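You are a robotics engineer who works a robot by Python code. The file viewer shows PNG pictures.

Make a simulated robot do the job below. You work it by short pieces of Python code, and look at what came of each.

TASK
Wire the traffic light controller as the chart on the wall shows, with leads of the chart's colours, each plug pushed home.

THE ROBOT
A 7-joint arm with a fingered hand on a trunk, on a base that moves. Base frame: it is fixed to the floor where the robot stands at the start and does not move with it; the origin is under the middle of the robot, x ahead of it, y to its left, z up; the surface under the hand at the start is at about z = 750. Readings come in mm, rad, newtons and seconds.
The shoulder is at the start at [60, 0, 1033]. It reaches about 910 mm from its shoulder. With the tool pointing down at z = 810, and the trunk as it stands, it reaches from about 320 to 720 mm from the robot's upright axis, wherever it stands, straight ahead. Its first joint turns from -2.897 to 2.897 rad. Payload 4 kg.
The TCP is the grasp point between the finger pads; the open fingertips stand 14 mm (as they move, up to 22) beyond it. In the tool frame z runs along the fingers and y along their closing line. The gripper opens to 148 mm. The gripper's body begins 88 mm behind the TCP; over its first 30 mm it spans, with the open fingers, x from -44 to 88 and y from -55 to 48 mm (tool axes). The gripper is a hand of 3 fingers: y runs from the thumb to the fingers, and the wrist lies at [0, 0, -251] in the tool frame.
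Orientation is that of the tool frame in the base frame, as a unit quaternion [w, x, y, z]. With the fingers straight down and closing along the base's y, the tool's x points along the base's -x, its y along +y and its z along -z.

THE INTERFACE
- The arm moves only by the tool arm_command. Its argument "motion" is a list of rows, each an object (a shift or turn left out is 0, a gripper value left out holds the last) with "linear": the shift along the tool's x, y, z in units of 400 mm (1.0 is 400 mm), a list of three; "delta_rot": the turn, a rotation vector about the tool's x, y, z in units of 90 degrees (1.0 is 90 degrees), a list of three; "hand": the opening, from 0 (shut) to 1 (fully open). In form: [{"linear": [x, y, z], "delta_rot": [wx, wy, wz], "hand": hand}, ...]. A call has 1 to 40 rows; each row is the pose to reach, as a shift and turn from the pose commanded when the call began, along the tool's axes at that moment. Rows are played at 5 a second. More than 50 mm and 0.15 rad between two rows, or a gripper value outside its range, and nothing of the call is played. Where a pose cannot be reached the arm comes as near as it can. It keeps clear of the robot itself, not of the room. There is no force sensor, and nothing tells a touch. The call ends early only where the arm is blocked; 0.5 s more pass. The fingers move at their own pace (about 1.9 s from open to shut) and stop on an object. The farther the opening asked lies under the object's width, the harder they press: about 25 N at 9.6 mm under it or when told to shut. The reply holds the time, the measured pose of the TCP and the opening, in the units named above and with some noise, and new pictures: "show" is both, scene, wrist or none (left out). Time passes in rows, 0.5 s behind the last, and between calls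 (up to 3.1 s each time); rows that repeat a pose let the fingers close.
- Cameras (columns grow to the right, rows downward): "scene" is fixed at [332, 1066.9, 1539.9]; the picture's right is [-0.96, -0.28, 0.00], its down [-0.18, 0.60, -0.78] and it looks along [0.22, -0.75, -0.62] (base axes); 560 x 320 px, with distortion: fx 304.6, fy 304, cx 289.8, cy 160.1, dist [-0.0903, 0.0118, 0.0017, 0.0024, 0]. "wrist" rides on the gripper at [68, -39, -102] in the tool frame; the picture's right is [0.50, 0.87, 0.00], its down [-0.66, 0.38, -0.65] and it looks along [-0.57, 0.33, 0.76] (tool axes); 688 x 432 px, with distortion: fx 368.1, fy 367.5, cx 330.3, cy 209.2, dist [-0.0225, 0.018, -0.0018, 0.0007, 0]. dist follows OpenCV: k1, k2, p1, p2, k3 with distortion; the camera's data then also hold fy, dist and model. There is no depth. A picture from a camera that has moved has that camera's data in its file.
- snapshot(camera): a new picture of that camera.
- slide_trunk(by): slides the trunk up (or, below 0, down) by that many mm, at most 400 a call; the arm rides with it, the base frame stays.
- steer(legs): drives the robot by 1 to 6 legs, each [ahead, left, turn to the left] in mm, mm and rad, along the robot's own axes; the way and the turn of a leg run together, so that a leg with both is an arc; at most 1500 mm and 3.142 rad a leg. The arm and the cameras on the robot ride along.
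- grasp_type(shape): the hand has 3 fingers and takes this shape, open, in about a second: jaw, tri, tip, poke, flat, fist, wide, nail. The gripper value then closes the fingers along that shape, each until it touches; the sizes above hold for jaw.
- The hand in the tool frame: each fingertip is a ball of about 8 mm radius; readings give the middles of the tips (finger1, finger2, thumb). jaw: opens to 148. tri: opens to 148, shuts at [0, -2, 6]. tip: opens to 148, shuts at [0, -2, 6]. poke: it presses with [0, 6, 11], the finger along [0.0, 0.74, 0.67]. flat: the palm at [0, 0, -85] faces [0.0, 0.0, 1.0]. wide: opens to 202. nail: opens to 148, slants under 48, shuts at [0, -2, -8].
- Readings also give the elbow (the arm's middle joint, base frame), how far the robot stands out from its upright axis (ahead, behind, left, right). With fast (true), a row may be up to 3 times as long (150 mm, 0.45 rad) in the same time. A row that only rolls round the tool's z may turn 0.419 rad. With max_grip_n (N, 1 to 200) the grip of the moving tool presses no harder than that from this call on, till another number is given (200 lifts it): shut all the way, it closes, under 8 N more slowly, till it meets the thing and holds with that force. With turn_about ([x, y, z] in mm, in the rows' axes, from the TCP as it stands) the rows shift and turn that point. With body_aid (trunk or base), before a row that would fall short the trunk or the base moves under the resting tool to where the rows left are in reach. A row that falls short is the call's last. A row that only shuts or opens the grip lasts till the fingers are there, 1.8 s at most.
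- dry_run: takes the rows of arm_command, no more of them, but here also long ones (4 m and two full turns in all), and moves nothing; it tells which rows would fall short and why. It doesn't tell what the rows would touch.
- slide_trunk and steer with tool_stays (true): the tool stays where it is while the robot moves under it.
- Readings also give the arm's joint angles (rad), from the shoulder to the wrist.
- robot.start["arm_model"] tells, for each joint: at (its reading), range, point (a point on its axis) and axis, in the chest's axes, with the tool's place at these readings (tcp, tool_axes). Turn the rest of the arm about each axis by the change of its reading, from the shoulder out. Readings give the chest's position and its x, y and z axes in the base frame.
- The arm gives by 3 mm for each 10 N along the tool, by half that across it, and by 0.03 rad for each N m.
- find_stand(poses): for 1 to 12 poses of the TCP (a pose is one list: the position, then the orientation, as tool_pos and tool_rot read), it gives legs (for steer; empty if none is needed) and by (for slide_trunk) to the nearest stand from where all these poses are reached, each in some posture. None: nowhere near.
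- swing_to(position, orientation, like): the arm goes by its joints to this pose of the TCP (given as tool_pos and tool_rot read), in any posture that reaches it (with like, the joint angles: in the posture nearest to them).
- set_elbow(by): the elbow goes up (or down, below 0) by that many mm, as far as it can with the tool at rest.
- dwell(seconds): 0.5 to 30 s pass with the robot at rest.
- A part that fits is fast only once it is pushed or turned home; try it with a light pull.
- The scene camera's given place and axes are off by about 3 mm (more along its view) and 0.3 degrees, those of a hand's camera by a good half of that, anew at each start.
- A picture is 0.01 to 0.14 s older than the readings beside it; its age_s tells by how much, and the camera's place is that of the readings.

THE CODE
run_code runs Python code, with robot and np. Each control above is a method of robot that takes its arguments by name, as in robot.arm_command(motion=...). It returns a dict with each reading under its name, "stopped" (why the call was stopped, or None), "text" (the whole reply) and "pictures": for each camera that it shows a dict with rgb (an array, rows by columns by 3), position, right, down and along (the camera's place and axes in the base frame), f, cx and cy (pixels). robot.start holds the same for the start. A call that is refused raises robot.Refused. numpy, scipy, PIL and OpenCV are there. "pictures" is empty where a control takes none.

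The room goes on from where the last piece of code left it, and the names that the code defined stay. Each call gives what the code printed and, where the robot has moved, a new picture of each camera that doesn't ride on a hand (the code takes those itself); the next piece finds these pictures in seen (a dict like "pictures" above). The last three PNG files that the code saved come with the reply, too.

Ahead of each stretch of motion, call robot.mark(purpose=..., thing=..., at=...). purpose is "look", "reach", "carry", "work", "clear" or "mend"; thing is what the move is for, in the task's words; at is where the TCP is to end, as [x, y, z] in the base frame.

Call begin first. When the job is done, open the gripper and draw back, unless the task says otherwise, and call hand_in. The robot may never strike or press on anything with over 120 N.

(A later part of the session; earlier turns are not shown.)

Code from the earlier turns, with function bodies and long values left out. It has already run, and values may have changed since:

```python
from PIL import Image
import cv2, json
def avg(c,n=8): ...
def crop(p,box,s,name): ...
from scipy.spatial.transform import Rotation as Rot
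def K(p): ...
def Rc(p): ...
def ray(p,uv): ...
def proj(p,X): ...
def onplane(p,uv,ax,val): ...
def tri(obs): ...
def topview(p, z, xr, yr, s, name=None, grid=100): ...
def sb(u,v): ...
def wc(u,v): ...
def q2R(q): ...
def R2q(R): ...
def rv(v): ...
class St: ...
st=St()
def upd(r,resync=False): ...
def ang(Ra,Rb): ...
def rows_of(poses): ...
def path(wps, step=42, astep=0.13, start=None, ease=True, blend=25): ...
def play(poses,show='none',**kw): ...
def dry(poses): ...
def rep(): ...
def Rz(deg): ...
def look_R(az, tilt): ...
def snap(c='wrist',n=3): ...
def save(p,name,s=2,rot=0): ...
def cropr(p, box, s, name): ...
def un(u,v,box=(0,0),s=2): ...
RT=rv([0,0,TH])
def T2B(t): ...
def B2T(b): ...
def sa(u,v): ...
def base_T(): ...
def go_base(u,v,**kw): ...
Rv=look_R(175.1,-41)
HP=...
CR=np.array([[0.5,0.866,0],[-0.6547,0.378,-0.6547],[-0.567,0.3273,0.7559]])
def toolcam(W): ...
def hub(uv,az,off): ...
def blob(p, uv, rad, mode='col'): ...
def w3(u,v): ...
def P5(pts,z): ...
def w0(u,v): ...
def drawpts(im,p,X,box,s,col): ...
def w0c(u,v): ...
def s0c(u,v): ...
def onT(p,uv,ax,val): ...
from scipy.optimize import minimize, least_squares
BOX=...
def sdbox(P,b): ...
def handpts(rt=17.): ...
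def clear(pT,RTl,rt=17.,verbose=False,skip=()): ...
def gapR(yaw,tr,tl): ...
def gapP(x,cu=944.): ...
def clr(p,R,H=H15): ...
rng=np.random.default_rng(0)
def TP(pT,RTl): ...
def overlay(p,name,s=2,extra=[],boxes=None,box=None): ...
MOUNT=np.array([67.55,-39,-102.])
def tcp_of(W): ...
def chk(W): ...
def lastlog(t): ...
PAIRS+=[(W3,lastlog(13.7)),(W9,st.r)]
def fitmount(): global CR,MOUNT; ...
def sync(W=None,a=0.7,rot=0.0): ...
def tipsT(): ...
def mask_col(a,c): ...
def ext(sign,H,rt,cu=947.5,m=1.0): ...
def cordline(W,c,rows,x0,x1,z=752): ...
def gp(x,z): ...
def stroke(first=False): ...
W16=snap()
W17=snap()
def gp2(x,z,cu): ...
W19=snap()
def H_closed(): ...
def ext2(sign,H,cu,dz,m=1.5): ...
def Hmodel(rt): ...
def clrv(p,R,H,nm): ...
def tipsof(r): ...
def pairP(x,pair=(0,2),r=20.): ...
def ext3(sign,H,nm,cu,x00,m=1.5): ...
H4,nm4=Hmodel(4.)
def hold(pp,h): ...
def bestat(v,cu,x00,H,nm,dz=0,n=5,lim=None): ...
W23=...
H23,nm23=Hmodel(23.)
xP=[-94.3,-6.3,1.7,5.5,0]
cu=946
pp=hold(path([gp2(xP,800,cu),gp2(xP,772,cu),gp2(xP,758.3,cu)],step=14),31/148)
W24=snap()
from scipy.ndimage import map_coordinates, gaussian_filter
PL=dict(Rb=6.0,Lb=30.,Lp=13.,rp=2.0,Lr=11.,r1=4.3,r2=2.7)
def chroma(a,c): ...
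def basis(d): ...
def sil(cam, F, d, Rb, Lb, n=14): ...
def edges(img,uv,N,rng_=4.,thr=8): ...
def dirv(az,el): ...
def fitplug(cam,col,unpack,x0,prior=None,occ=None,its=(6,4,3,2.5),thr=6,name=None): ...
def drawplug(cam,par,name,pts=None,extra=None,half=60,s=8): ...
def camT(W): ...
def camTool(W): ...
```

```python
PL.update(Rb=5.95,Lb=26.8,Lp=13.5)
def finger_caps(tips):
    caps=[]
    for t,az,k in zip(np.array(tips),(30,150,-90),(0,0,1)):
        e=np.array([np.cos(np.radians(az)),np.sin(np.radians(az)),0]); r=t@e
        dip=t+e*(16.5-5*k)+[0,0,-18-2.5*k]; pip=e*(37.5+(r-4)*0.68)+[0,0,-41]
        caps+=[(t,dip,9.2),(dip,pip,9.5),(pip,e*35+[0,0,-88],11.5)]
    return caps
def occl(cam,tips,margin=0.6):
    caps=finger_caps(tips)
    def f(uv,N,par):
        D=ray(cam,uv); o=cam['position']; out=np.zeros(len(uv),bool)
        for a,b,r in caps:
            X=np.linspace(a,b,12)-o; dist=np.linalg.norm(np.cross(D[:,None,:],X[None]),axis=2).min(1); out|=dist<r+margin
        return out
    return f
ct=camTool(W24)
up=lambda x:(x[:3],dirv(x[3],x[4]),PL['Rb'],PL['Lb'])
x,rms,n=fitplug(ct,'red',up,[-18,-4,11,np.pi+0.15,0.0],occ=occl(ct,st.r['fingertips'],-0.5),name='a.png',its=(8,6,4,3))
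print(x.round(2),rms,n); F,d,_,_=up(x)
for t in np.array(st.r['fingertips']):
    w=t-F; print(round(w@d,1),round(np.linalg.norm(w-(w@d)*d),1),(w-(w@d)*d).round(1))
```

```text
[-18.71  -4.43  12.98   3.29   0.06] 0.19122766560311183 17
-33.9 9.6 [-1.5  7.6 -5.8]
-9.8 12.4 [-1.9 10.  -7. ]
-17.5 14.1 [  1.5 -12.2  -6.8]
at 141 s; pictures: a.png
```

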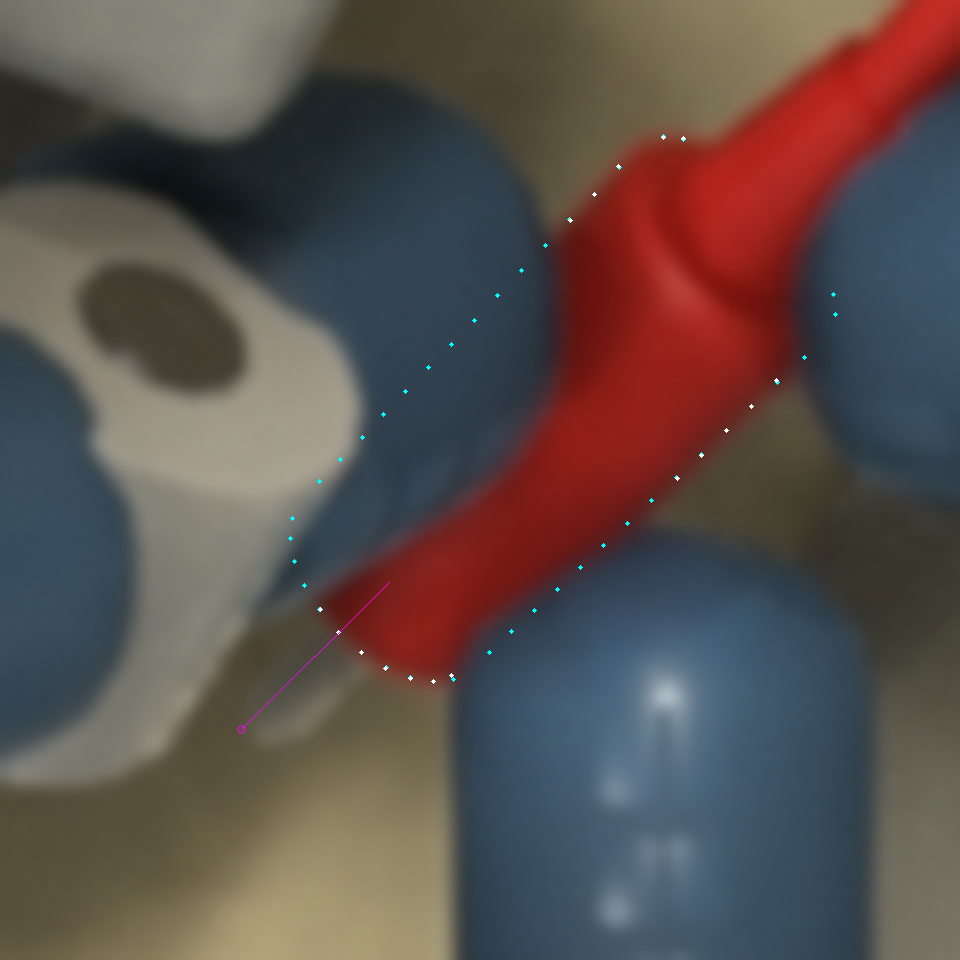

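```python
def hp(u,v,z,tr,yaw=0,tl=0): return TP(np.array([u,v,z],float),gapR(yaw,tr,tl))
wps=[gp2([-88,-3,2.4,4.5,0],872,945),hp(940,-40,950,10,-2,3),hp(935,40,1150,38),hp(935,130,1380,68)]
pp=path(wps,step=32,blend=20); pp=[(p,R,None) for p,R,h in pp]
H16,_=Hmodel(15.)
print([float(round(clr(B2T(p),RT.T@R,H16),1)) for p,R,h in pp]); print(dry(pp+[hp(935,200,1635,90)]))
robot.mark(purpose='carry',thing='the red lead from behind the controller',at=T2B([935,200,1635]).tolist())
play(pp); rep()
W25=snap(); save(W25,'a.png'); S2=avg('scene',4); crop(S2,(110,0,350,220),5,'b.png')
```

```text
[1.8, 2.0, 7.7, 13.9, 20.0, 27.5, 32.9, 36.4, 37.6, 38.3, 39.0, 39.7, 39.9, 40.0, 40.0, 40.2, 40.3, 40.6, 40.8, 41.0, 41.1]
every row is in reach
fingertips at the last pose, as now bent (base frame): [[957.0, 130.0, 1644.0], [955.0, 107.0, 1643.0], [955.0, 118.0, 1622.0]]
t 146.1 pos [944.4, 48.1, 1381.6] err [ 1.7 -1.6  1.6] rerr [ 0.     0.002 -0.003] w 15.8 tips [[12.5, 6.9, 4.9], [-11.0, 7.1, 5.4], [0.1, -14.0, 5.2]] q [0.485, 0.0, 0.435, 1.667, 0.15, 0.293, -0.162] base [294.9, 124.7, -0.085]
at 146 s; pictures: scene, a.png, b.png
```

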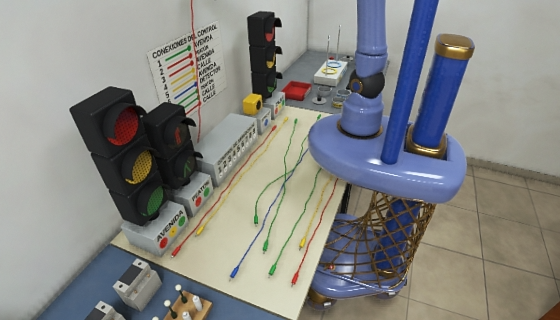

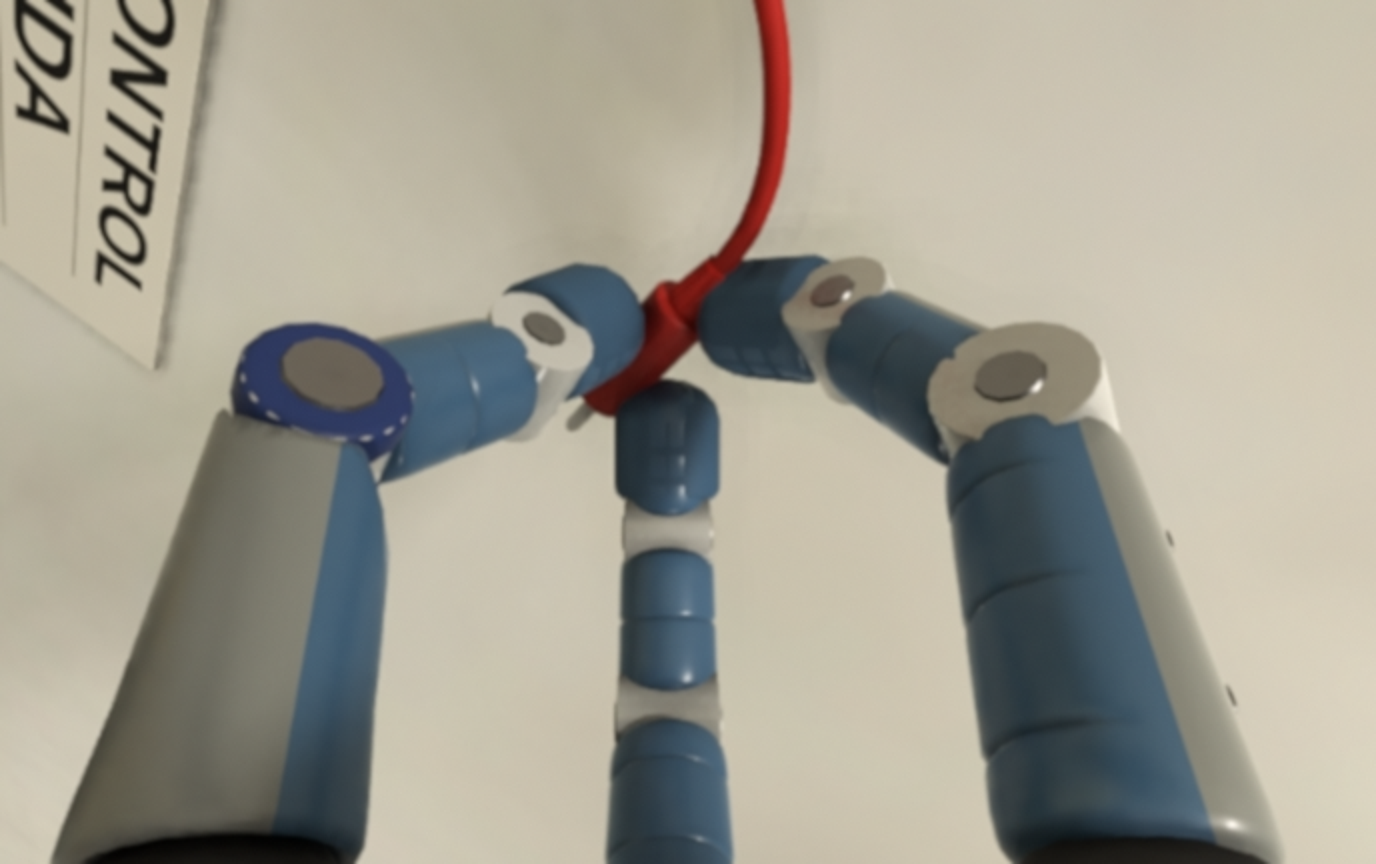

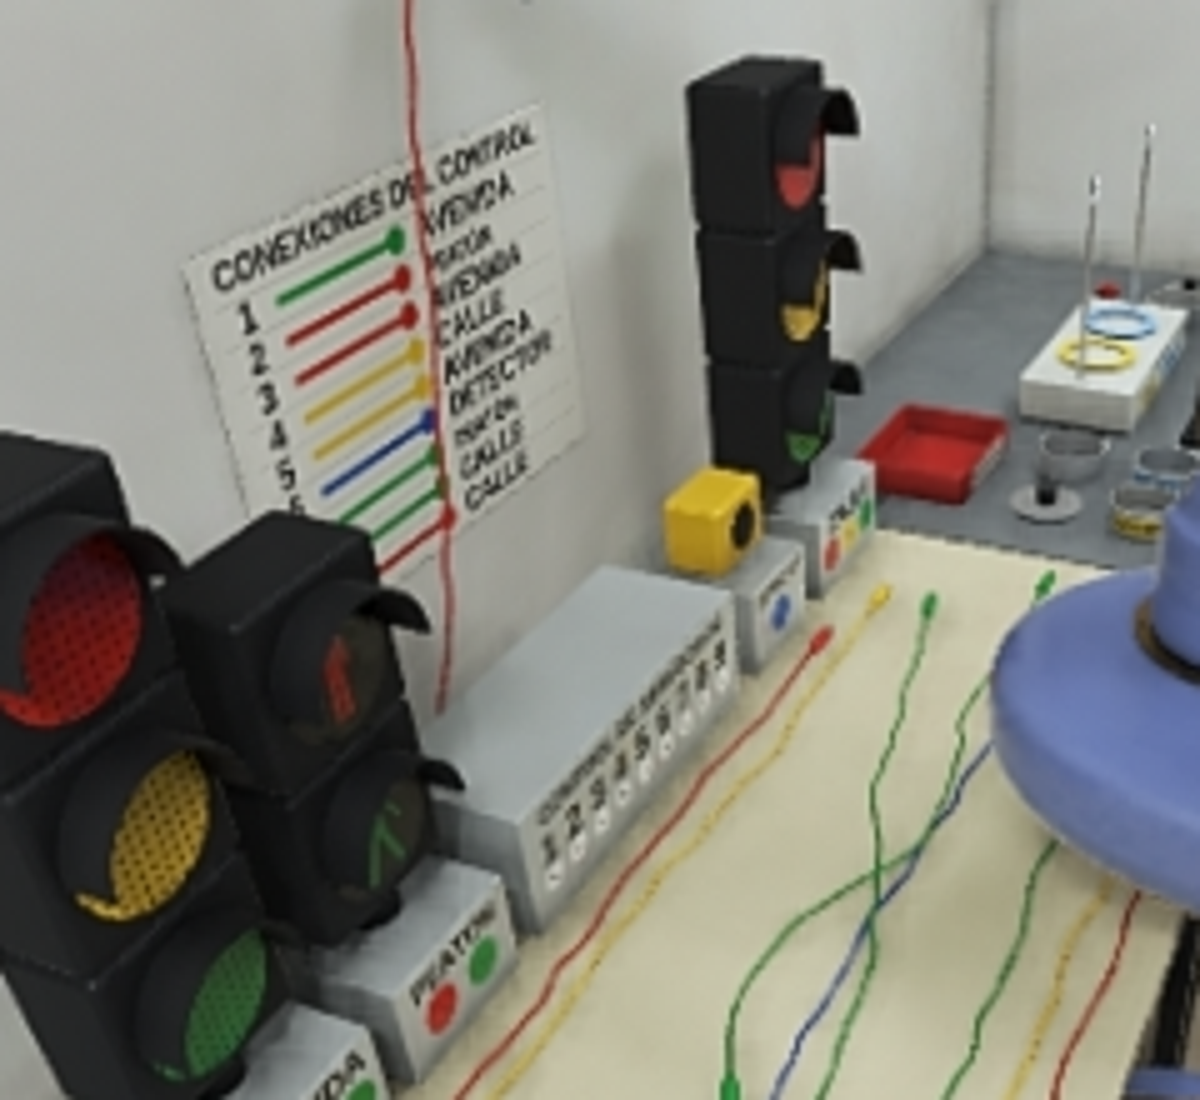

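```python
pp=path([hp(932,215,1655,92)],step=30); pp=[(p,R,None) for p,R,h in pp]; print(dry(pp))
play(pp); rep()
S2=avg('scene',4); crop(S2,(110,0,350,220),5,'b.png')
```

```text
every row is in reach
fingertips at the last pose, as now bent (base frame): [[955.0, 146.0, 1664.0], [953.0, 122.0, 1664.0], [954.0, 133.0, 1643.0]]
t 149.0 pos [948.2, 133.5, 1656.1] err [ 1.2 -1.1  1.1] rerr [ 0.005  0.008 -0.005] w 0.0 tips [[6.5, 4.0, 6.2], [-5.2, 3.8, 6.9], [0.3, -6.1, 7.5]] q [0.234, 0.147, 0.548, 0.941, -0.635, 0.543, 0.476] base [294.9, 124.7, -0.085]
at 149 s; pictures: scene, b.png
```

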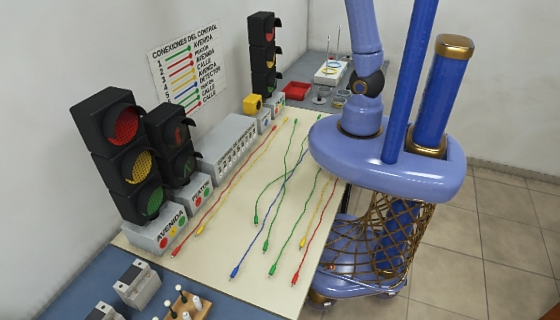

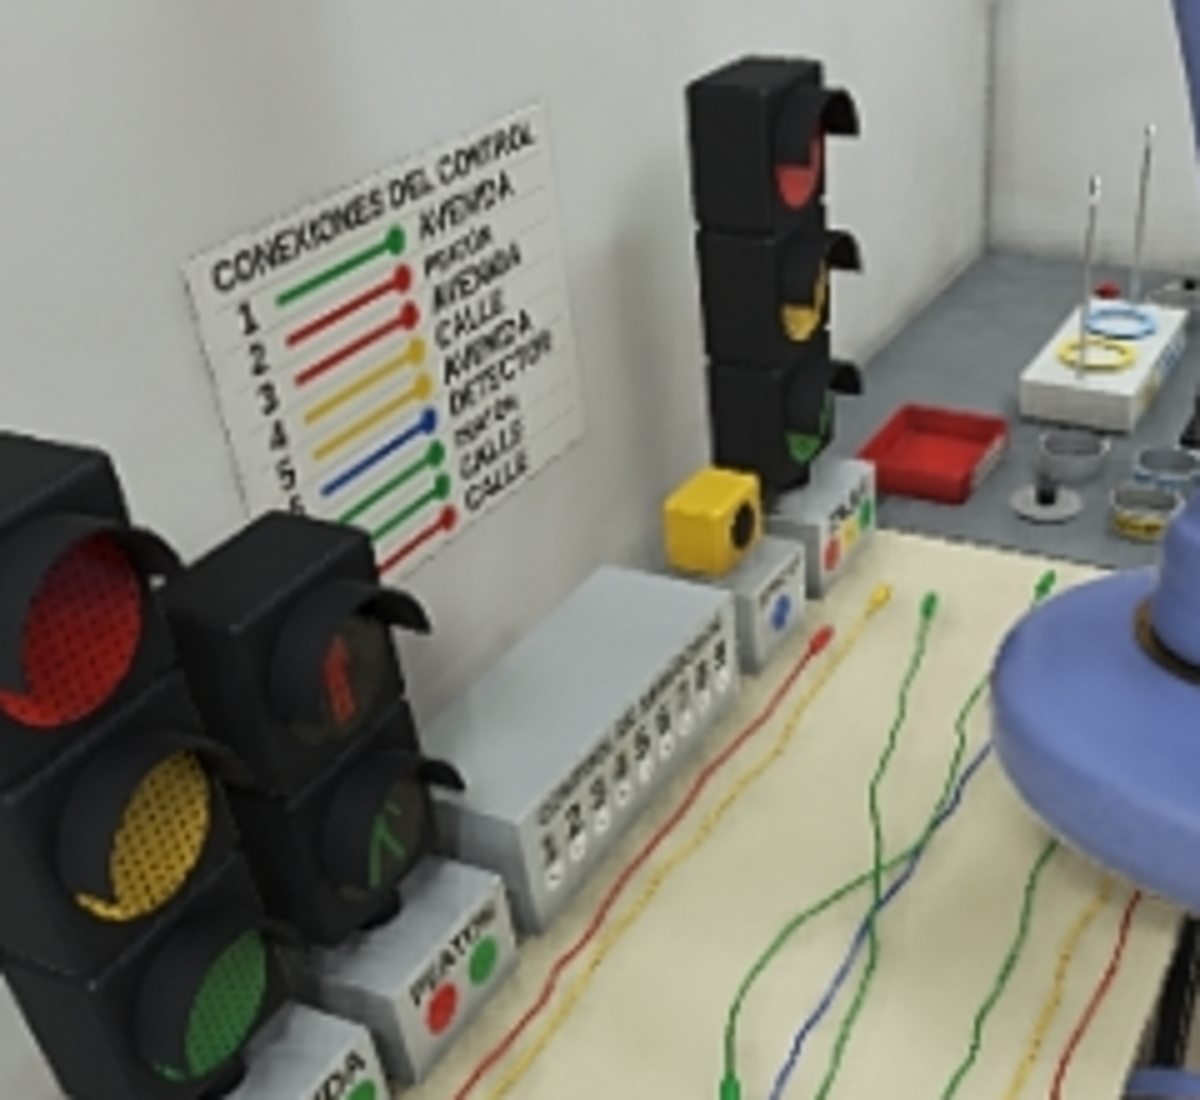

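```python
Rv2=gapR(-120,41,0); print(Rv2.round(2), (Rv2@CR.T)[:,2].round(2))
Rv2=RT.T@Rv; print((Rv2@CR.T)[:,2].round(2))
pv2=np.array([925,246,1170.])-Rv2@MOUNT
robot.mark(purpose='mend',thing='find the fallen red lead behind the controller',at=T2B(pv2).tolist())
pp=hold(path([hp(880,230,1350,65,-50),TP(pv2,Rv2)],step=42),0.0)
print([float(round(clr(B2T(p),RT.T@R,H4),1)) for p,R,h in pp]); print(dry(pp))
W=snap(); save(W,'a.png')
```

```text
[[ 0.65 -0.38  0.66]
 [-0.5  -0.87  0.  ]
 [ 0.57 -0.33 -0.75]] [ 0.  0. -1.]
[ 0.  0. -1.]
[49.9, 56.5, 63.1, 69.7, 76.4, 83.0, 89.7, 94.9, 92.8, 87.4, 82.1, 76.9, 71.7, 66.6, 61.5, 56.4, 51.4, 47.7, 45.9]
every row is in reach
fingertips at the last pose, as now bent (base frame): [[957.0, 156.0, 1042.0], [950.0, 164.0, 1034.0], [958.0, 169.0, 1040.0]]
at 149 s; pictures: scene, a.png
```

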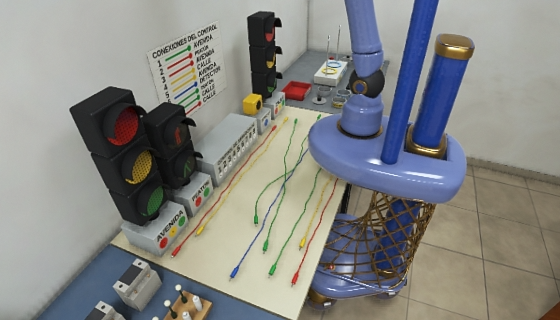

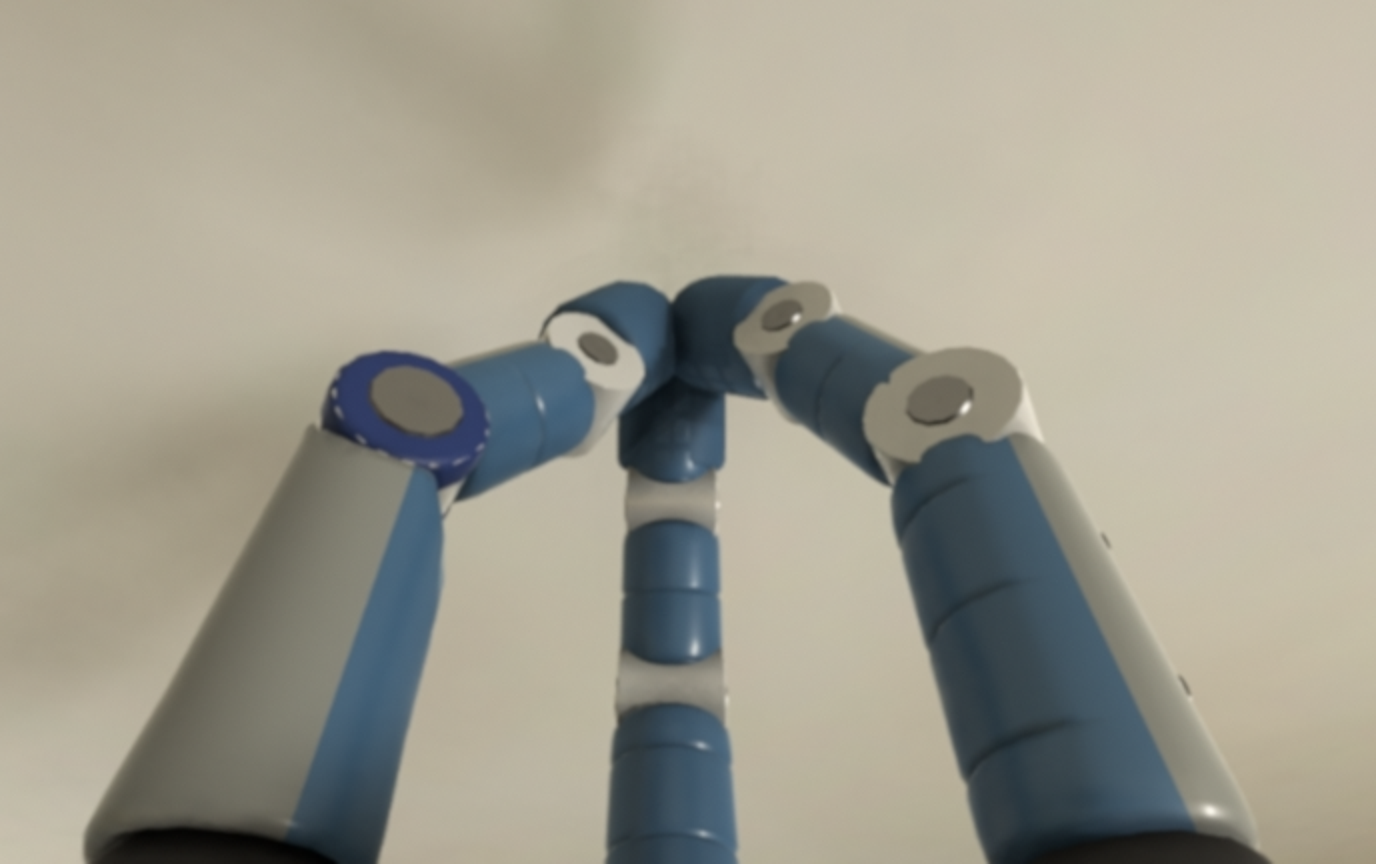

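```python
pv2=np.array([920,246,1160.])-Rv2@MOUNT
pp=hold(path([hp(860,230,1350,65,-50),TP(pv2,Rv2)],step=42),1.0)
print(max(B2T(p+HP@R.T)[:,0].max() for p,R,h in pp[4:]), [round(B2T(p+HP@R.T)[:,0].max()) for p,R,h in pp[:4]])
play(pp,max_grip_n=200); rep()
W26=snap(); save(W26,'a.png'); PAIRS.append((W26,st.r)); chk(W26)
```

```text
971.2704983159113 [942, 937, 933, 929]
t 153.6 pos [946.3, 166.0, 1032.9] err [0.6 0.9 0.6] rerr [-0.002  0.005  0.002] w 147.5 tips [[70.9, 40.1, 6.1], [-70.9, 41.2, 5.9], [0.6, -82.2, 6.6]] q [-0.349, 0.438, -0.15, 1.911, -0.737, 0.138, 3.028] base [294.9, 124.7, -0.085]
cam-tcp minus cmd [-0.6 -1.2  1.3] rot [-0.0038  0.004   0.0014]  reading minus cmd [0.5 0.9 0.6]
at 154 s; pictures: scene, a.png
```

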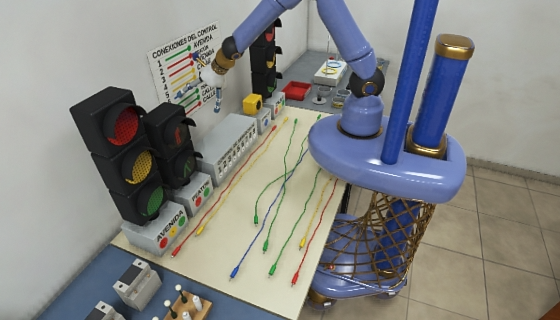

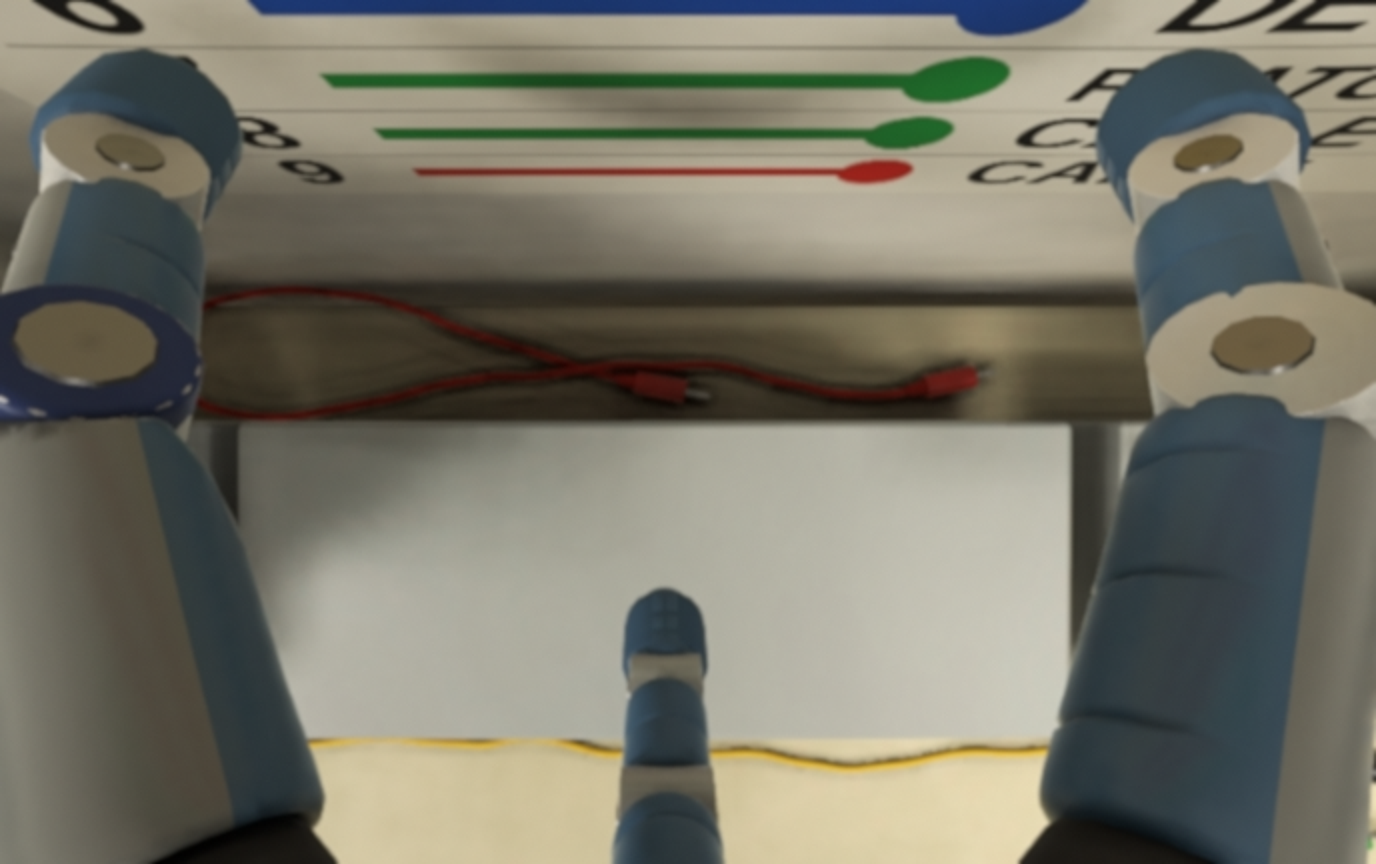

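```python
def fit_table(W,col,F0,az,name=None,zt=750.,its=(5,4,3,2.5),occ=True,thr=4):
    cam=camT(W); o=None
    if occ:
        oc=occl(camTool(W),W.get('tips',st.r['fingertips']),0.8); o=oc
    x,rms,n=fitplug(cam,col,lambda x:(np.array([x[0],x[1],zt+PL['Rb']]),dirv(x[2],0),PL['Rb'],PL['Lb']),[*F0[:2],np.radians(az)],name=name,thr=thr,occ=o,its=its)
    return np.array([x[0],x[1],zt+PL['Rb']]),np.degrees(x[2]),rms,n
g=onT(W26,[w3(923,386),w3(976,377),w3(635,382),w3(685,390)],2,756); print(g.round(1))
F1,a1,rms,n=fit_table(W26,'red',g[1],-80,'a.png',occ=False); print(F1,a1,rms,n)
print(onT(W26,[w3(1071,424),w3(238,424)],2,863).round(1))
def search(obj,x0s,sc,n=4):
    out=[]
    for x0 in x0s:
        bb=None
        for k in range(n):
            x=np.array(x0,float)+rng.normal(size=len(x0))*sc
            r=minimize(obj,x,method='Nelder-Mead',options=dict(maxfev=600,initial_simplex=np.vstack([x,x+np.diag(sc)])))
            if bb is None or r.fun<bb.fun: bb=r
        out.append(bb)
    return out
uc=F1[0]-1.5
print('shut on top')
for v in (72,78,84):
    def obj(y):
        p,R=gapP([v,*y,0],uc); return -clr(p+[0,0,11],R,H4)
    for b in search(obj,[[-20,1,-15],[20,1,-3],[140,1,-5]],[6,2,4],2):
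        p,R=gapP([v,*b.x,0],uc); print(v,b.x.round(1),clrv(p+[0,0,11],R,H4,nm4)[:4])
```

```text
[[938.1  99.4 756. ]
 [943.1  70.  756. ]
 [940.  258.4 756. ]
 [935.7 230.8 756. ]]
[943.49209786  72.14343672 755.95      ] -77.84345697375271 0.30853243354491894 43
[[917.8  77.2 863. ]
 [917.2 416.6 863. ]]
shut on top
72 [  3.6   0.5 -12.5] [(3.2, 'ctl', 'palm'), (3.2, 'ctl', 'th'), (3.2, 'det', 'th'), (3.2, 'wall', 'wrist')]
72 [  3.6   0.5 -12.5] [(3.2, 'ctl', 'palm'), (3.2, 'ctl', 'th'), (3.2, 'det', 'th'), (3.2, 'wall', 'wrist')]
72 [126.4   0.4 -11.2] [(2.7, 'ctl', 'f1'), (2.7, 'ctl', 'palm'), (2.7, 'det', 'f1'), (2.7, 'wall', 'wrist')]
78 [ 16.5   0.2 -11.8] [(1.8, 'ctl', 'palm'), (1.8, 'ctl', 'th'), (1.8, 'det', 'th'), (1.8, 'wall', 'wrist')]
78 [ 15.7   0.2 -12.3] [(1.7, 'ctl', 'th'), (1.7, 'det', 'th'), (1.7, 'wall', 'wrist'), (2.0, 'ctl', 'palm')]
78 [ 1.394e+02  1.000e-01 -1.050e+01] [(1.5, 'ctl', 'f1'), (1.5, 'ctl', 'palm'), (1.5, 'det', 'f1'), (1.5, 'wall', 'wrist')]
84 [ 29.6   0.  -11. ] [(1.2, 'ctl', 'palm'), (1.2, 'ctl', 'th'), (1.2, 'det', 'th'), (1.2, 'wall', 'wrist')]
84 [ 29.6   0.  -11. ] [(1.2, 'ctl', 'palm'), (1.2, 'ctl', 'th'), (1.2, 'det', 'th'), (1.2, 'wall', 'wrist')]
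84 [152.5  -0.   -9.7] [(0.9, 'ctl', 'f1'), (0.9, 'ctl', 'palm'), (0.9, 'det', 'f1'), (0.9, 'wall', 'wrist')]
at 154 s; pictures: a.png
```

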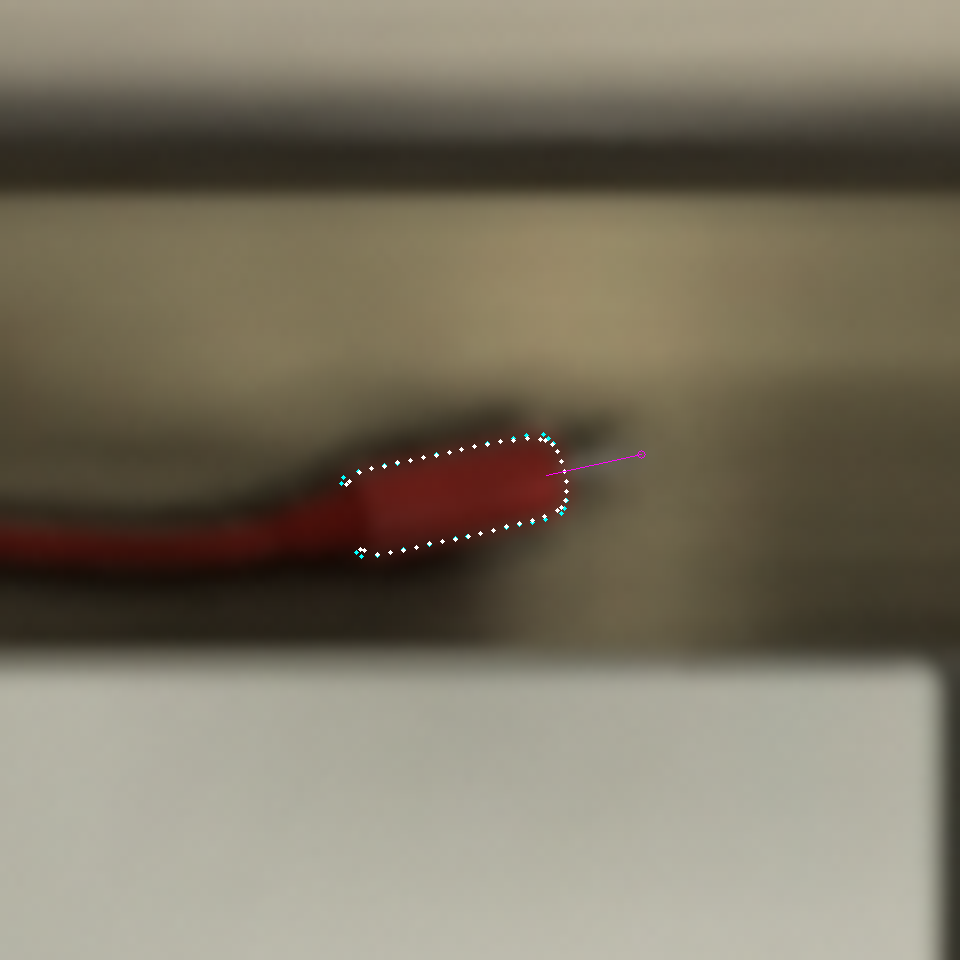

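```python
H18,nm18=Hmodel(18.5)
for vt in (60,68,76):
    def obj(y): return -clr(*pairP([vt,*y,943],(1,2),18.5),H18)
    for b in search(obj,[[28,0,-15]],[6,2,4],3):
        p,R=pairP([vt,*b.x,943],(1,2),18.5); print('pair',vt,b.x.round(1),clrv(p,R,H18,nm18)[:4],(p+tipsof(18.5)@R.T).round(0).tolist())
H21,nm21=Hmodel(21.)
for vt in (44,50,56,62):
    def obj(y): return -clr(*gapP([vt,*y[:3],0],y[3]),H21)+max(0,abs(y[3]-945)-3)
    for b in search(obj,[[-15,1,-10,945]],[6,2,4,1],3):
        p,R=gapP([vt,*b.x[:3],0],b.x[3]); print('centric',vt,b.x.round(1),clrv(p,R,H21,nm21)[:4],(p+tipsof(21)@R.T).round(0).tolist())
for yaw in (16,5,-5,-15):
    ok=[]
    for v in range(40,84,4):
        def obj(y):
            p,R=gapP([v,yaw,*y,0],942); return -clr(p+[0,0,11],R,H4)
        b=search(obj,[[0.5,-8]],[1,3],1)[0]; ok.append((v,round(-b.fun,1),round(b.x[1])))
    print(yaw,[(a,float(b),c) for a,b,c in ok])
```

```text
pair 60 [-12.7   3.1 -16.6] [(1.0, 'ctl', 'palm'), (1.0, 'ctl', 'th'), (1.0, 'det', 'th'), (1.0, 'wall', 'palm')] [[962.0, 79.0, 766.0], [955.0, 49.0, 757.0], [931.0, 71.0, 761.0]]
pair 68 [ -0.1   0.7 -18.8] [(-1.7, 'ctl', 'palm'), (-1.7, 'ctl', 'th'), (-1.7, 'det', 'th'), (-1.7, 'wall', 'wrist')] [[957.0, 91.0, 767.0], [957.0, 60.0, 757.0], [929.0, 76.0, 761.0]]
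pair 76 [ 18.4  -0.3 -17.5] [(-3.3, 'ctl', 'palm'), (-3.3, 'ctl', 'th'), (-3.3, 'det', 'th'), (-3.3, 'wall', 'wrist')] [[949.0, 102.0, 767.0], [959.0, 73.0, 758.0], [927.0, 79.0, 760.0]]
centric 44 [-29.6   4.3  -7.7 942. ] [(1.3, 'det', 'th'), (1.3, 'wall', 'f1'), (1.4, 'head', 'palm'), (1.6, 'ctl', 'palm')] [[960.0, 54.0, 761.0], [942.0, 23.0, 755.0], [924.0, 54.0, 758.0]]
centric 50 [-27.2   3.4 -10.7 942. ] [(1.6, 'ctl', 'palm'), (1.6, 'det', 'th'), (1.6, 'wall', 'f1'), (2.2, 'ctl', 'th')] [[960.0, 61.0, 761.0], [943.0, 29.0, 754.0], [923.0, 60.0, 759.0]]
centric 56 [-2.20e+01  1.00e-01 -1.24e+01  9.42e+02] [(1.4, 'ctl', 'palm'), (1.4, 'wall', 'f1'), (1.4, 'wall', 'wrist'), (2.1, 'ctl', 'th')] [[959.0, 69.0, 761.0], [945.0, 36.0, 754.0], [923.0, 64.0, 760.0]]
centric 62 [-1.850e+01  6.000e-01 -1.530e+01  9.445e+02] [(1.3, 'ctl', 'th'), (1.3, 'wall', 'f1'), (1.3, 'wall', 'wrist'), (1.4, 'det', 'th')] [[960.0, 75.0, 762.0], [949.0, 42.0, 753.0], [925.0, 68.0, 760.0]]
16 [(40, -11.4, 12), (44, -9.1, 10), (48, -7.0, 8), (52, -4.8, 6), (56, -2.7, 3), (60, -0.7, 1), (64, 0.6, -2), (68, 1.2, -5), (72, 1.6, -8), (76, 1.8, -11), (80, 0.7, -14)]
5 [(40, -8.1, 7), (44, -5.8, 6), (48, -3.5, 4), (52, -1.3, 1), (56, 0.4, -1), (60, 1.4, -4), (64, 2.1, -6), (68, 2.7, -9), (72, 3.0, -12), (76, 1.1, -16), (80, -1.0, -21)]
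-5 [(40, -4.8, 4), (44, -2.3, 2), (48, -0.0, 0), (52, 1.2, -2), (56, 2.2, -5), (60, 3.1, -8), (64, 3.8, -10), (68, 4.1, -13), (72, 2.0, -18), (76, -0.1, -22), (80, -2.1, -26)]
-15 [(40, -1.9, 1), (44, 0.7, -1), (48, 2.0, -4), (52, 3.1, -6), (56, 4.1, -9), (60, 4.9, -11), (64, 4.4, -15), (68, 2.8, -19), (72, 0.8, -23), (76, -1.2, -28), (80, -3.9, -30)]
at 154 s; pictures: none, as the robot has not moved
```

```python
t1=[78.5,16,0.3,-12,0]
robot.mark(purpose='mend',thing='the fallen red lead: bring its plug to the slot',at=gp2(t1,768,942)[0].tolist())
pp=hold(path([hp(900,170,990,22,-50),gp2([76,12,0.8,-9,0],890,940)],step=38),0.0)
print([float(round(clr(B2T(p),RT.T@R,Hmodel(max(4,82-16*i))[0]),1)) for i,(p,R,h) in enumerate(pp)]); print(dry(pp))
play(pp); rep()
W27=snap(); chk(W27); PAIRS.append((W27,st.r))
overlay(W27,'a.png',2,[([984,300,750],[984,-281,750]),(F1,F1-26.8*dirv(np.radians(a1),0))],['det','ctl','head'])
```

```text
[18.9, 22.4, 29.4, 39.5, 51.7, 59.7, 59.6, 60.0, 60.9, 62.0, 59.8, 55.0, 50.6, 46.5, 42.8, 34.5, 25.4, 16.4, 9.5, 6.4]
every row is in reach
fingertips at the last pose, as now bent (base frame): [[975.0, 69.0, 904.0], [992.0, -70.0, 882.0], [861.0, -15.0, 888.0]]
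t 158.0 pos [943.3, -5.1, 898.4] err [0.4 0.4 2.5] rerr [ 0.002  0.006 -0.003] w 37.7 tips [[20.7, 12.2, 5.7], [-25.9, 13.8, 6.2], [-0.1, -29.2, 6.3]] q [0.599, 1.206, 0.915, 1.077, -0.74, 1.189, -0.028] base [294.9, 124.7, -0.085]
cam-tcp minus cmd [-0.9  0.3  2.3] rot [ 0.0022  0.0016 -0.0033]  reading minus cmd [0.4 0.4 2.5]
at 159 s; pictures: scene, a.png
```

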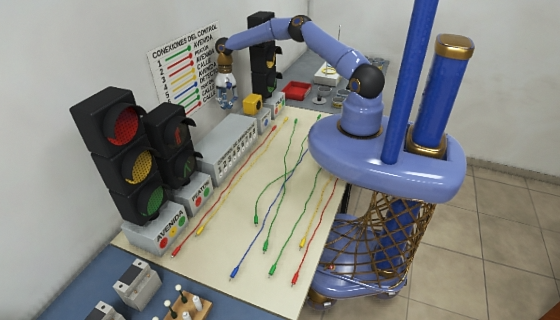

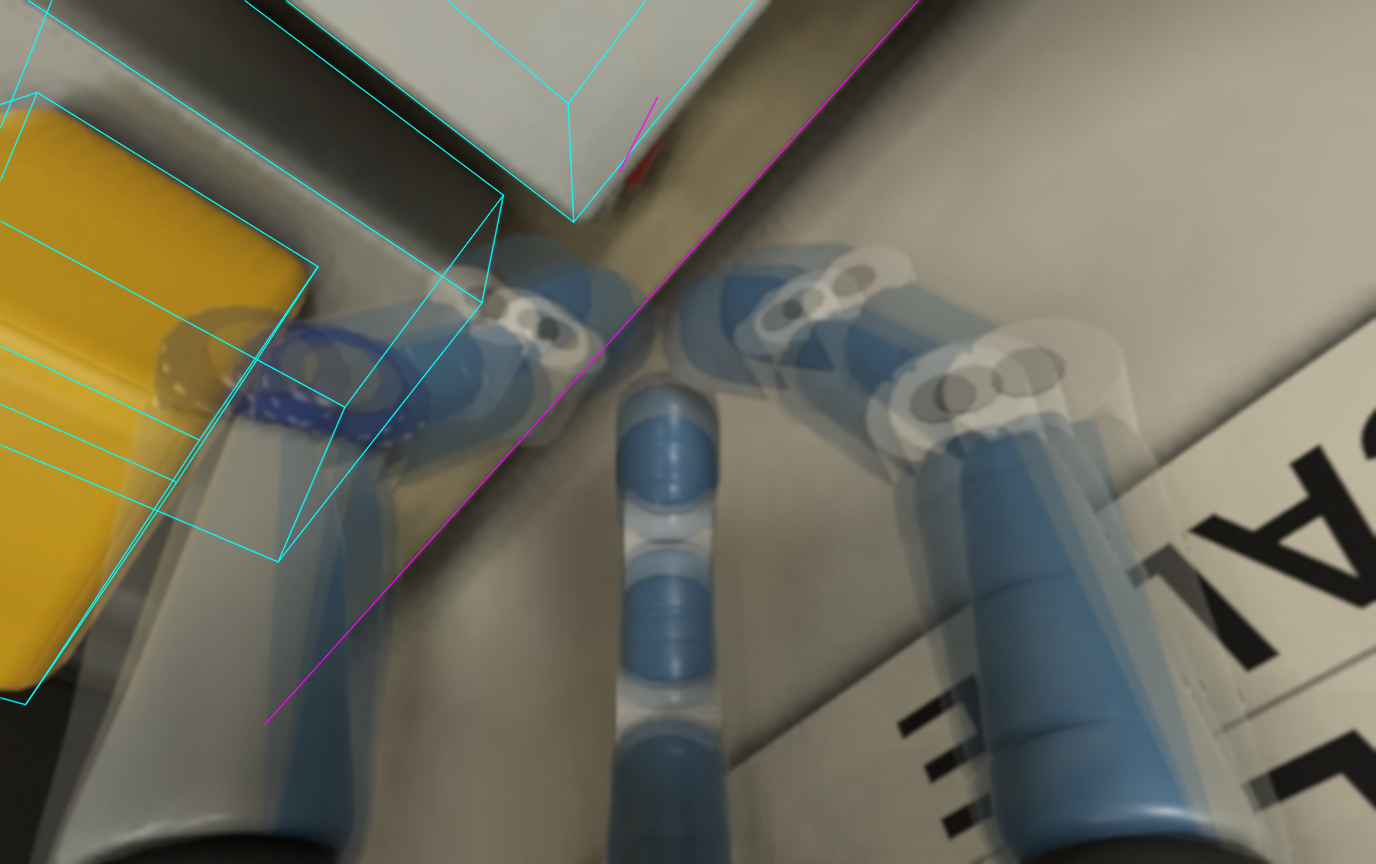

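```python
print(B2T(st.r['elbow']).round(0))
BOX['ctl']=([790,77.3,750],[919,416.5,863])
st.p=st.p+T2B([0,0,1.2])
t2=[68,0,0.5,-11,0]; t3=[56,-13,1,-8.5,0]; t4=[44,-27,1.5,-5,0]
seq1=path([gp2([77,14,0.6,-10.5,0],840,941),gp2(t1,790,942.2),gp2(t1,776,942.2)],step=25,blend=8)
seq1+=path([gp2(t1,766.5,942.2)],step=5,start=seq1[-1][:2],ease=False)
seq2=path([gp2(t2,766.5,941.5),gp2(t3,766.5,940.5),gp2(t4,766.5,939.5)],step=5,astep=0.08,ease=False,start=seq1[-1][:2],blend=2)
seq3=path([gp2(t4,782,939.5),gp2([42,-30,2.5,-4,0],835,942)],step=14,start=seq2[-1][:2],blend=4)
cs=[[float(round(clr(B2T(p),RT.T@R,H4),1)) for p,R,h in s] for s in (seq1,seq2,seq3)]; print(cs)
if min(map(min,cs))>0.3:
    for s in (seq1,seq2):
        play(s); print(st.r['grip_width'],tipsT().tolist(),np.round(st.mp-st.p,1),np.round(Rot.from_matrix(st.mR@st.R.T).as_rotvec(),3),B2T(st.r['elbow']).round(0))
    play(seq3); rep(); W28=snap(); chk(W28); PAIRS.append((W28,st.r)); save(W28,'a.png')
```

```text
[ 628.   -7. 1232.]
[[6.1, 4.8, 0.5, 0.6, 0.6, 0.7, 0.7, 0.7, -0.8], [-0.4, 0.1, 0.6, 1.0, 1.2, 1.2, 1.2, 1.0, 0.6, 0.3], [3.6, 3.6, 3.6, 3.6, 4.1, 6.8, 7.3]]
at 159 s; pictures: none, as the robot has not moved
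```

```python
for s in (seq1,seq2):
    play(s); print(st.r['grip_width'],tipsT().tolist(),np.round(st.mp-st.p,1),np.round(Rot.from_matrix(st.mR@st.R.T).as_rotvec(),3),B2T(st.r['elbow']).round(0))
play(seq3); rep(); W28=snap(); chk(W28); PAIRS.append((W28,st.r)); save(W28,'a.png')
```

```text
0.2 [[943.6, 83.1, 771.1], [945.6, 73.6, 770.5], [935.8, 75.3, 769.8]] [-0.6 -0.9  3.4] [ 0.     0.003 -0.005] [ 643.   -9. 1152.]
0.2 [[943.6, 44.9, 767.0], [939.2, 35.9, 765.4], [932.5, 44.2, 767.1]] [-1.3 -1.9  0.1] [-0.     0.005 -0.001] [ 644.    0. 1173.]
t 165.4 pos [941.2, -40.2, 840.2] err [-0.6 -1.2 -0.8] rerr [ 0.002  0.001 -0.001] w 0.2 tips [[5.0, 3.4, 6.0], [-5.1, 3.6, 6.7], [-0.6, -6.2, 5.6]] q [0.565, 1.234, 0.744, 1.091, -0.73, 1.035, 0.67] base [294.9, 124.7, -0.085]
cam-tcp minus cmd [ 0.3 -1.5  0.5] rot [ 0.003   0.0031 -0.0039]  reading minus cmd [-0.5 -1.3 -0.8]
at 165 s; pictures: scene, a.png
```

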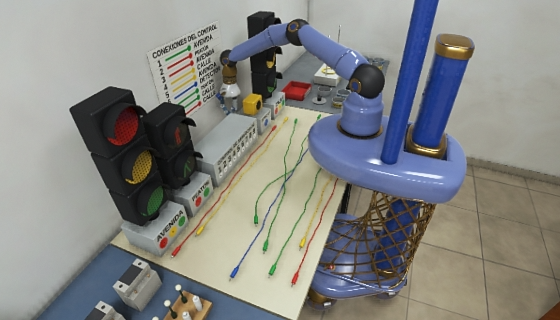

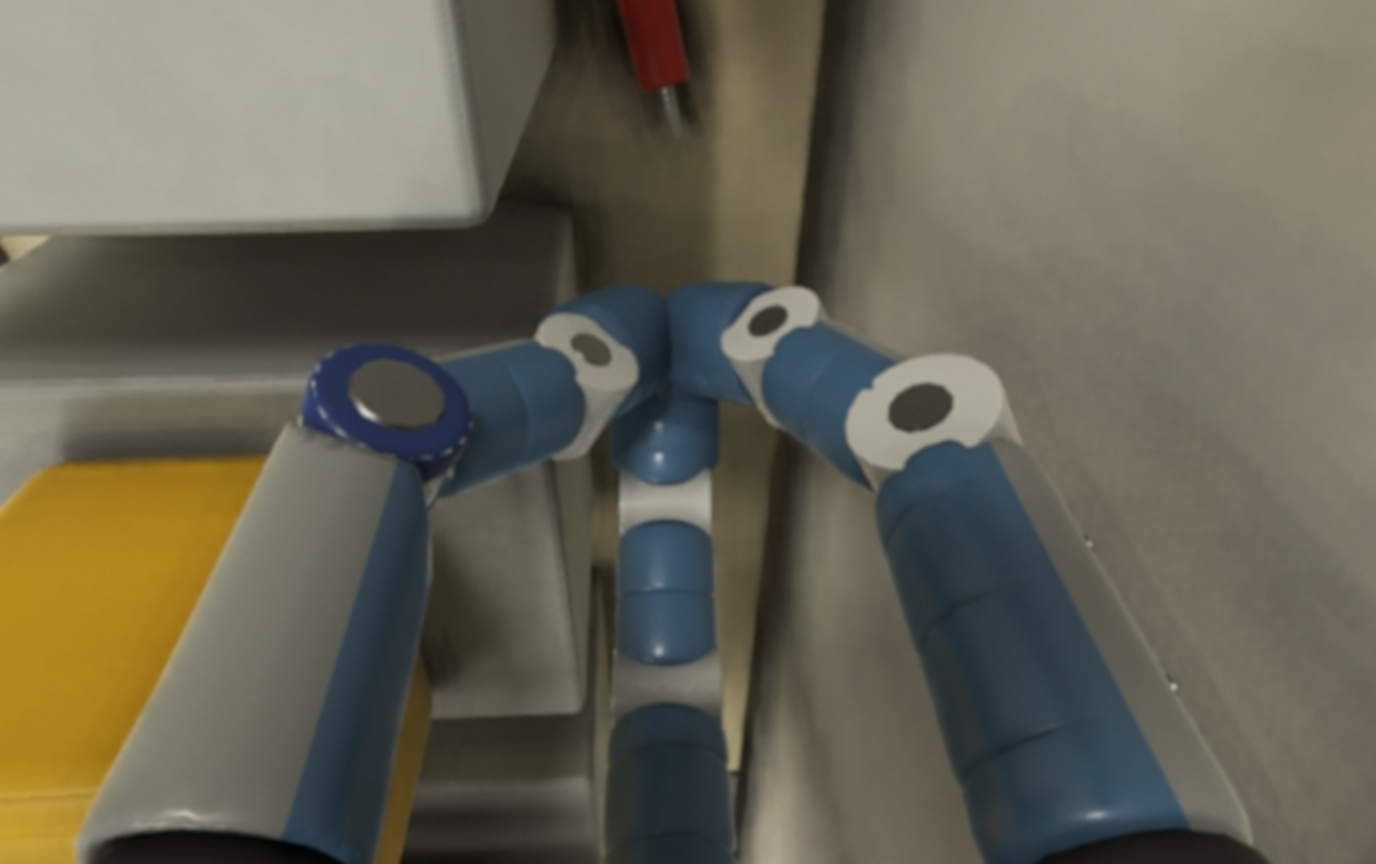

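```python
F1,a1,rms,n=fit_table(W28,'red',onT(W28,[w3(666,80)],2,756)[0],-79,'a.png'); print(F1,a1,rms,n)
print(onT(W28,[w3(487,221)],2,863).round(1),onT(W28,[w3(552,372),w3(584,712)],2,836).round(1))
_Hm=Hmodel
def Hmodel(rt):
    H,nm=_Hm(rt); H=H.copy()
    H[nm=='wrist',3]=43
    i=(nm=='palm')&(H[:,2]<-190); H[i,:2]*=37/42
    i=(nm=='th')&(H[:,2]<-30); H[i,3]=np.minimum(H[i,3],11.5)
    return H,nm
H18,nm18=Hmodel(17.5)
for vt in (75,78):
  for dz in (1,3,5):
    def obj(y):
        p,R=pairP([vt,*y,943.3],(1,2),17.5); return -clr(p+[0,0,dz],R,H18)+0.1*max(0,abs(y[0]-38)-20)
    for b in search(obj,[[28,0,-15]],[6,2,4],3):
        p,R=pairP([vt,*b.x,943.3],(1,2),17.5); p=p+[0,0,dz]; print('pair',vt,dz,b.x.round(1),clrv(p,R,H18,nm18)[:4],(p+tipsof(17.5)@R.T).round(0).tolist())
```

```text
[945.19730253  69.39903816 755.95      ] -79.12801527041246 0.8566138322872912 40
[[919.8  76.8 863. ]] [[921.7  37.7 836. ]
 [919.8 -71.9 836. ]]
pair 75 1 [ 16.7  -1.1 -17.6] [(-2.8, 'ctl', 'palm'), (-2.8, 'ctl', 'th'), (-2.8, 'det', 'th'), (-2.8, 'wall', 'palm')] [[949.0, 99.0, 768.0], [958.0, 72.0, 759.0], [929.0, 78.0, 761.0]]
pair 75 3 [ 21.1  -1.  -15.4] [(-1.8, 'ctl', 'palm'), (-1.8, 'ctl', 'th'), (-1.8, 'det', 'th'), (-1.8, 'wall', 'palm')] [[947.0, 100.0, 769.0], [958.0, 73.0, 761.0], [928.0, 77.0, 763.0]]
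pair 75 5 [ 25.7  -0.6 -12.6] [(-1.0, 'ctl', 'palm'), (-1.0, 'ctl', 'th'), (-1.0, 'det', 'th'), (-1.0, 'wall', 'f2')] [[945.0, 101.0, 770.0], [958.0, 74.0, 764.0], [928.0, 76.0, 764.0]]
pair 78 1 [ 28.1  -1.9 -15.1] [(-2.8, 'ctl', 'palm'), (-2.8, 'det', 'th'), (-2.8, 'wall', 'f2'), (-2.8, 'wall', 'palm')] [[944.0, 103.0, 767.0], [958.0, 78.0, 759.0], [928.0, 78.0, 761.0]]
pair 78 3 [ 26.6  -1.6 -15.5] [(-2.3, 'ctl', 'palm'), (-2.3, 'ctl', 'th'), (-2.3, 'det', 'th'), (-2.3, 'wall', 'palm')] [[945.0, 103.0, 769.0], [958.0, 77.0, 761.0], [928.0, 79.0, 763.0]]
pair 78 5 [ 30.1  -0.2 -13.7] [(-1.9, 'ctl', 'palm'), (-1.9, 'ctl', 'th'), (-1.9, 'det', 'th'), (-1.9, 'wall', 'f2')] [[943.0, 103.0, 770.0], [958.0, 78.0, 764.0], [928.0, 78.0, 764.0]]
at 165 s; pictures: a.png
```

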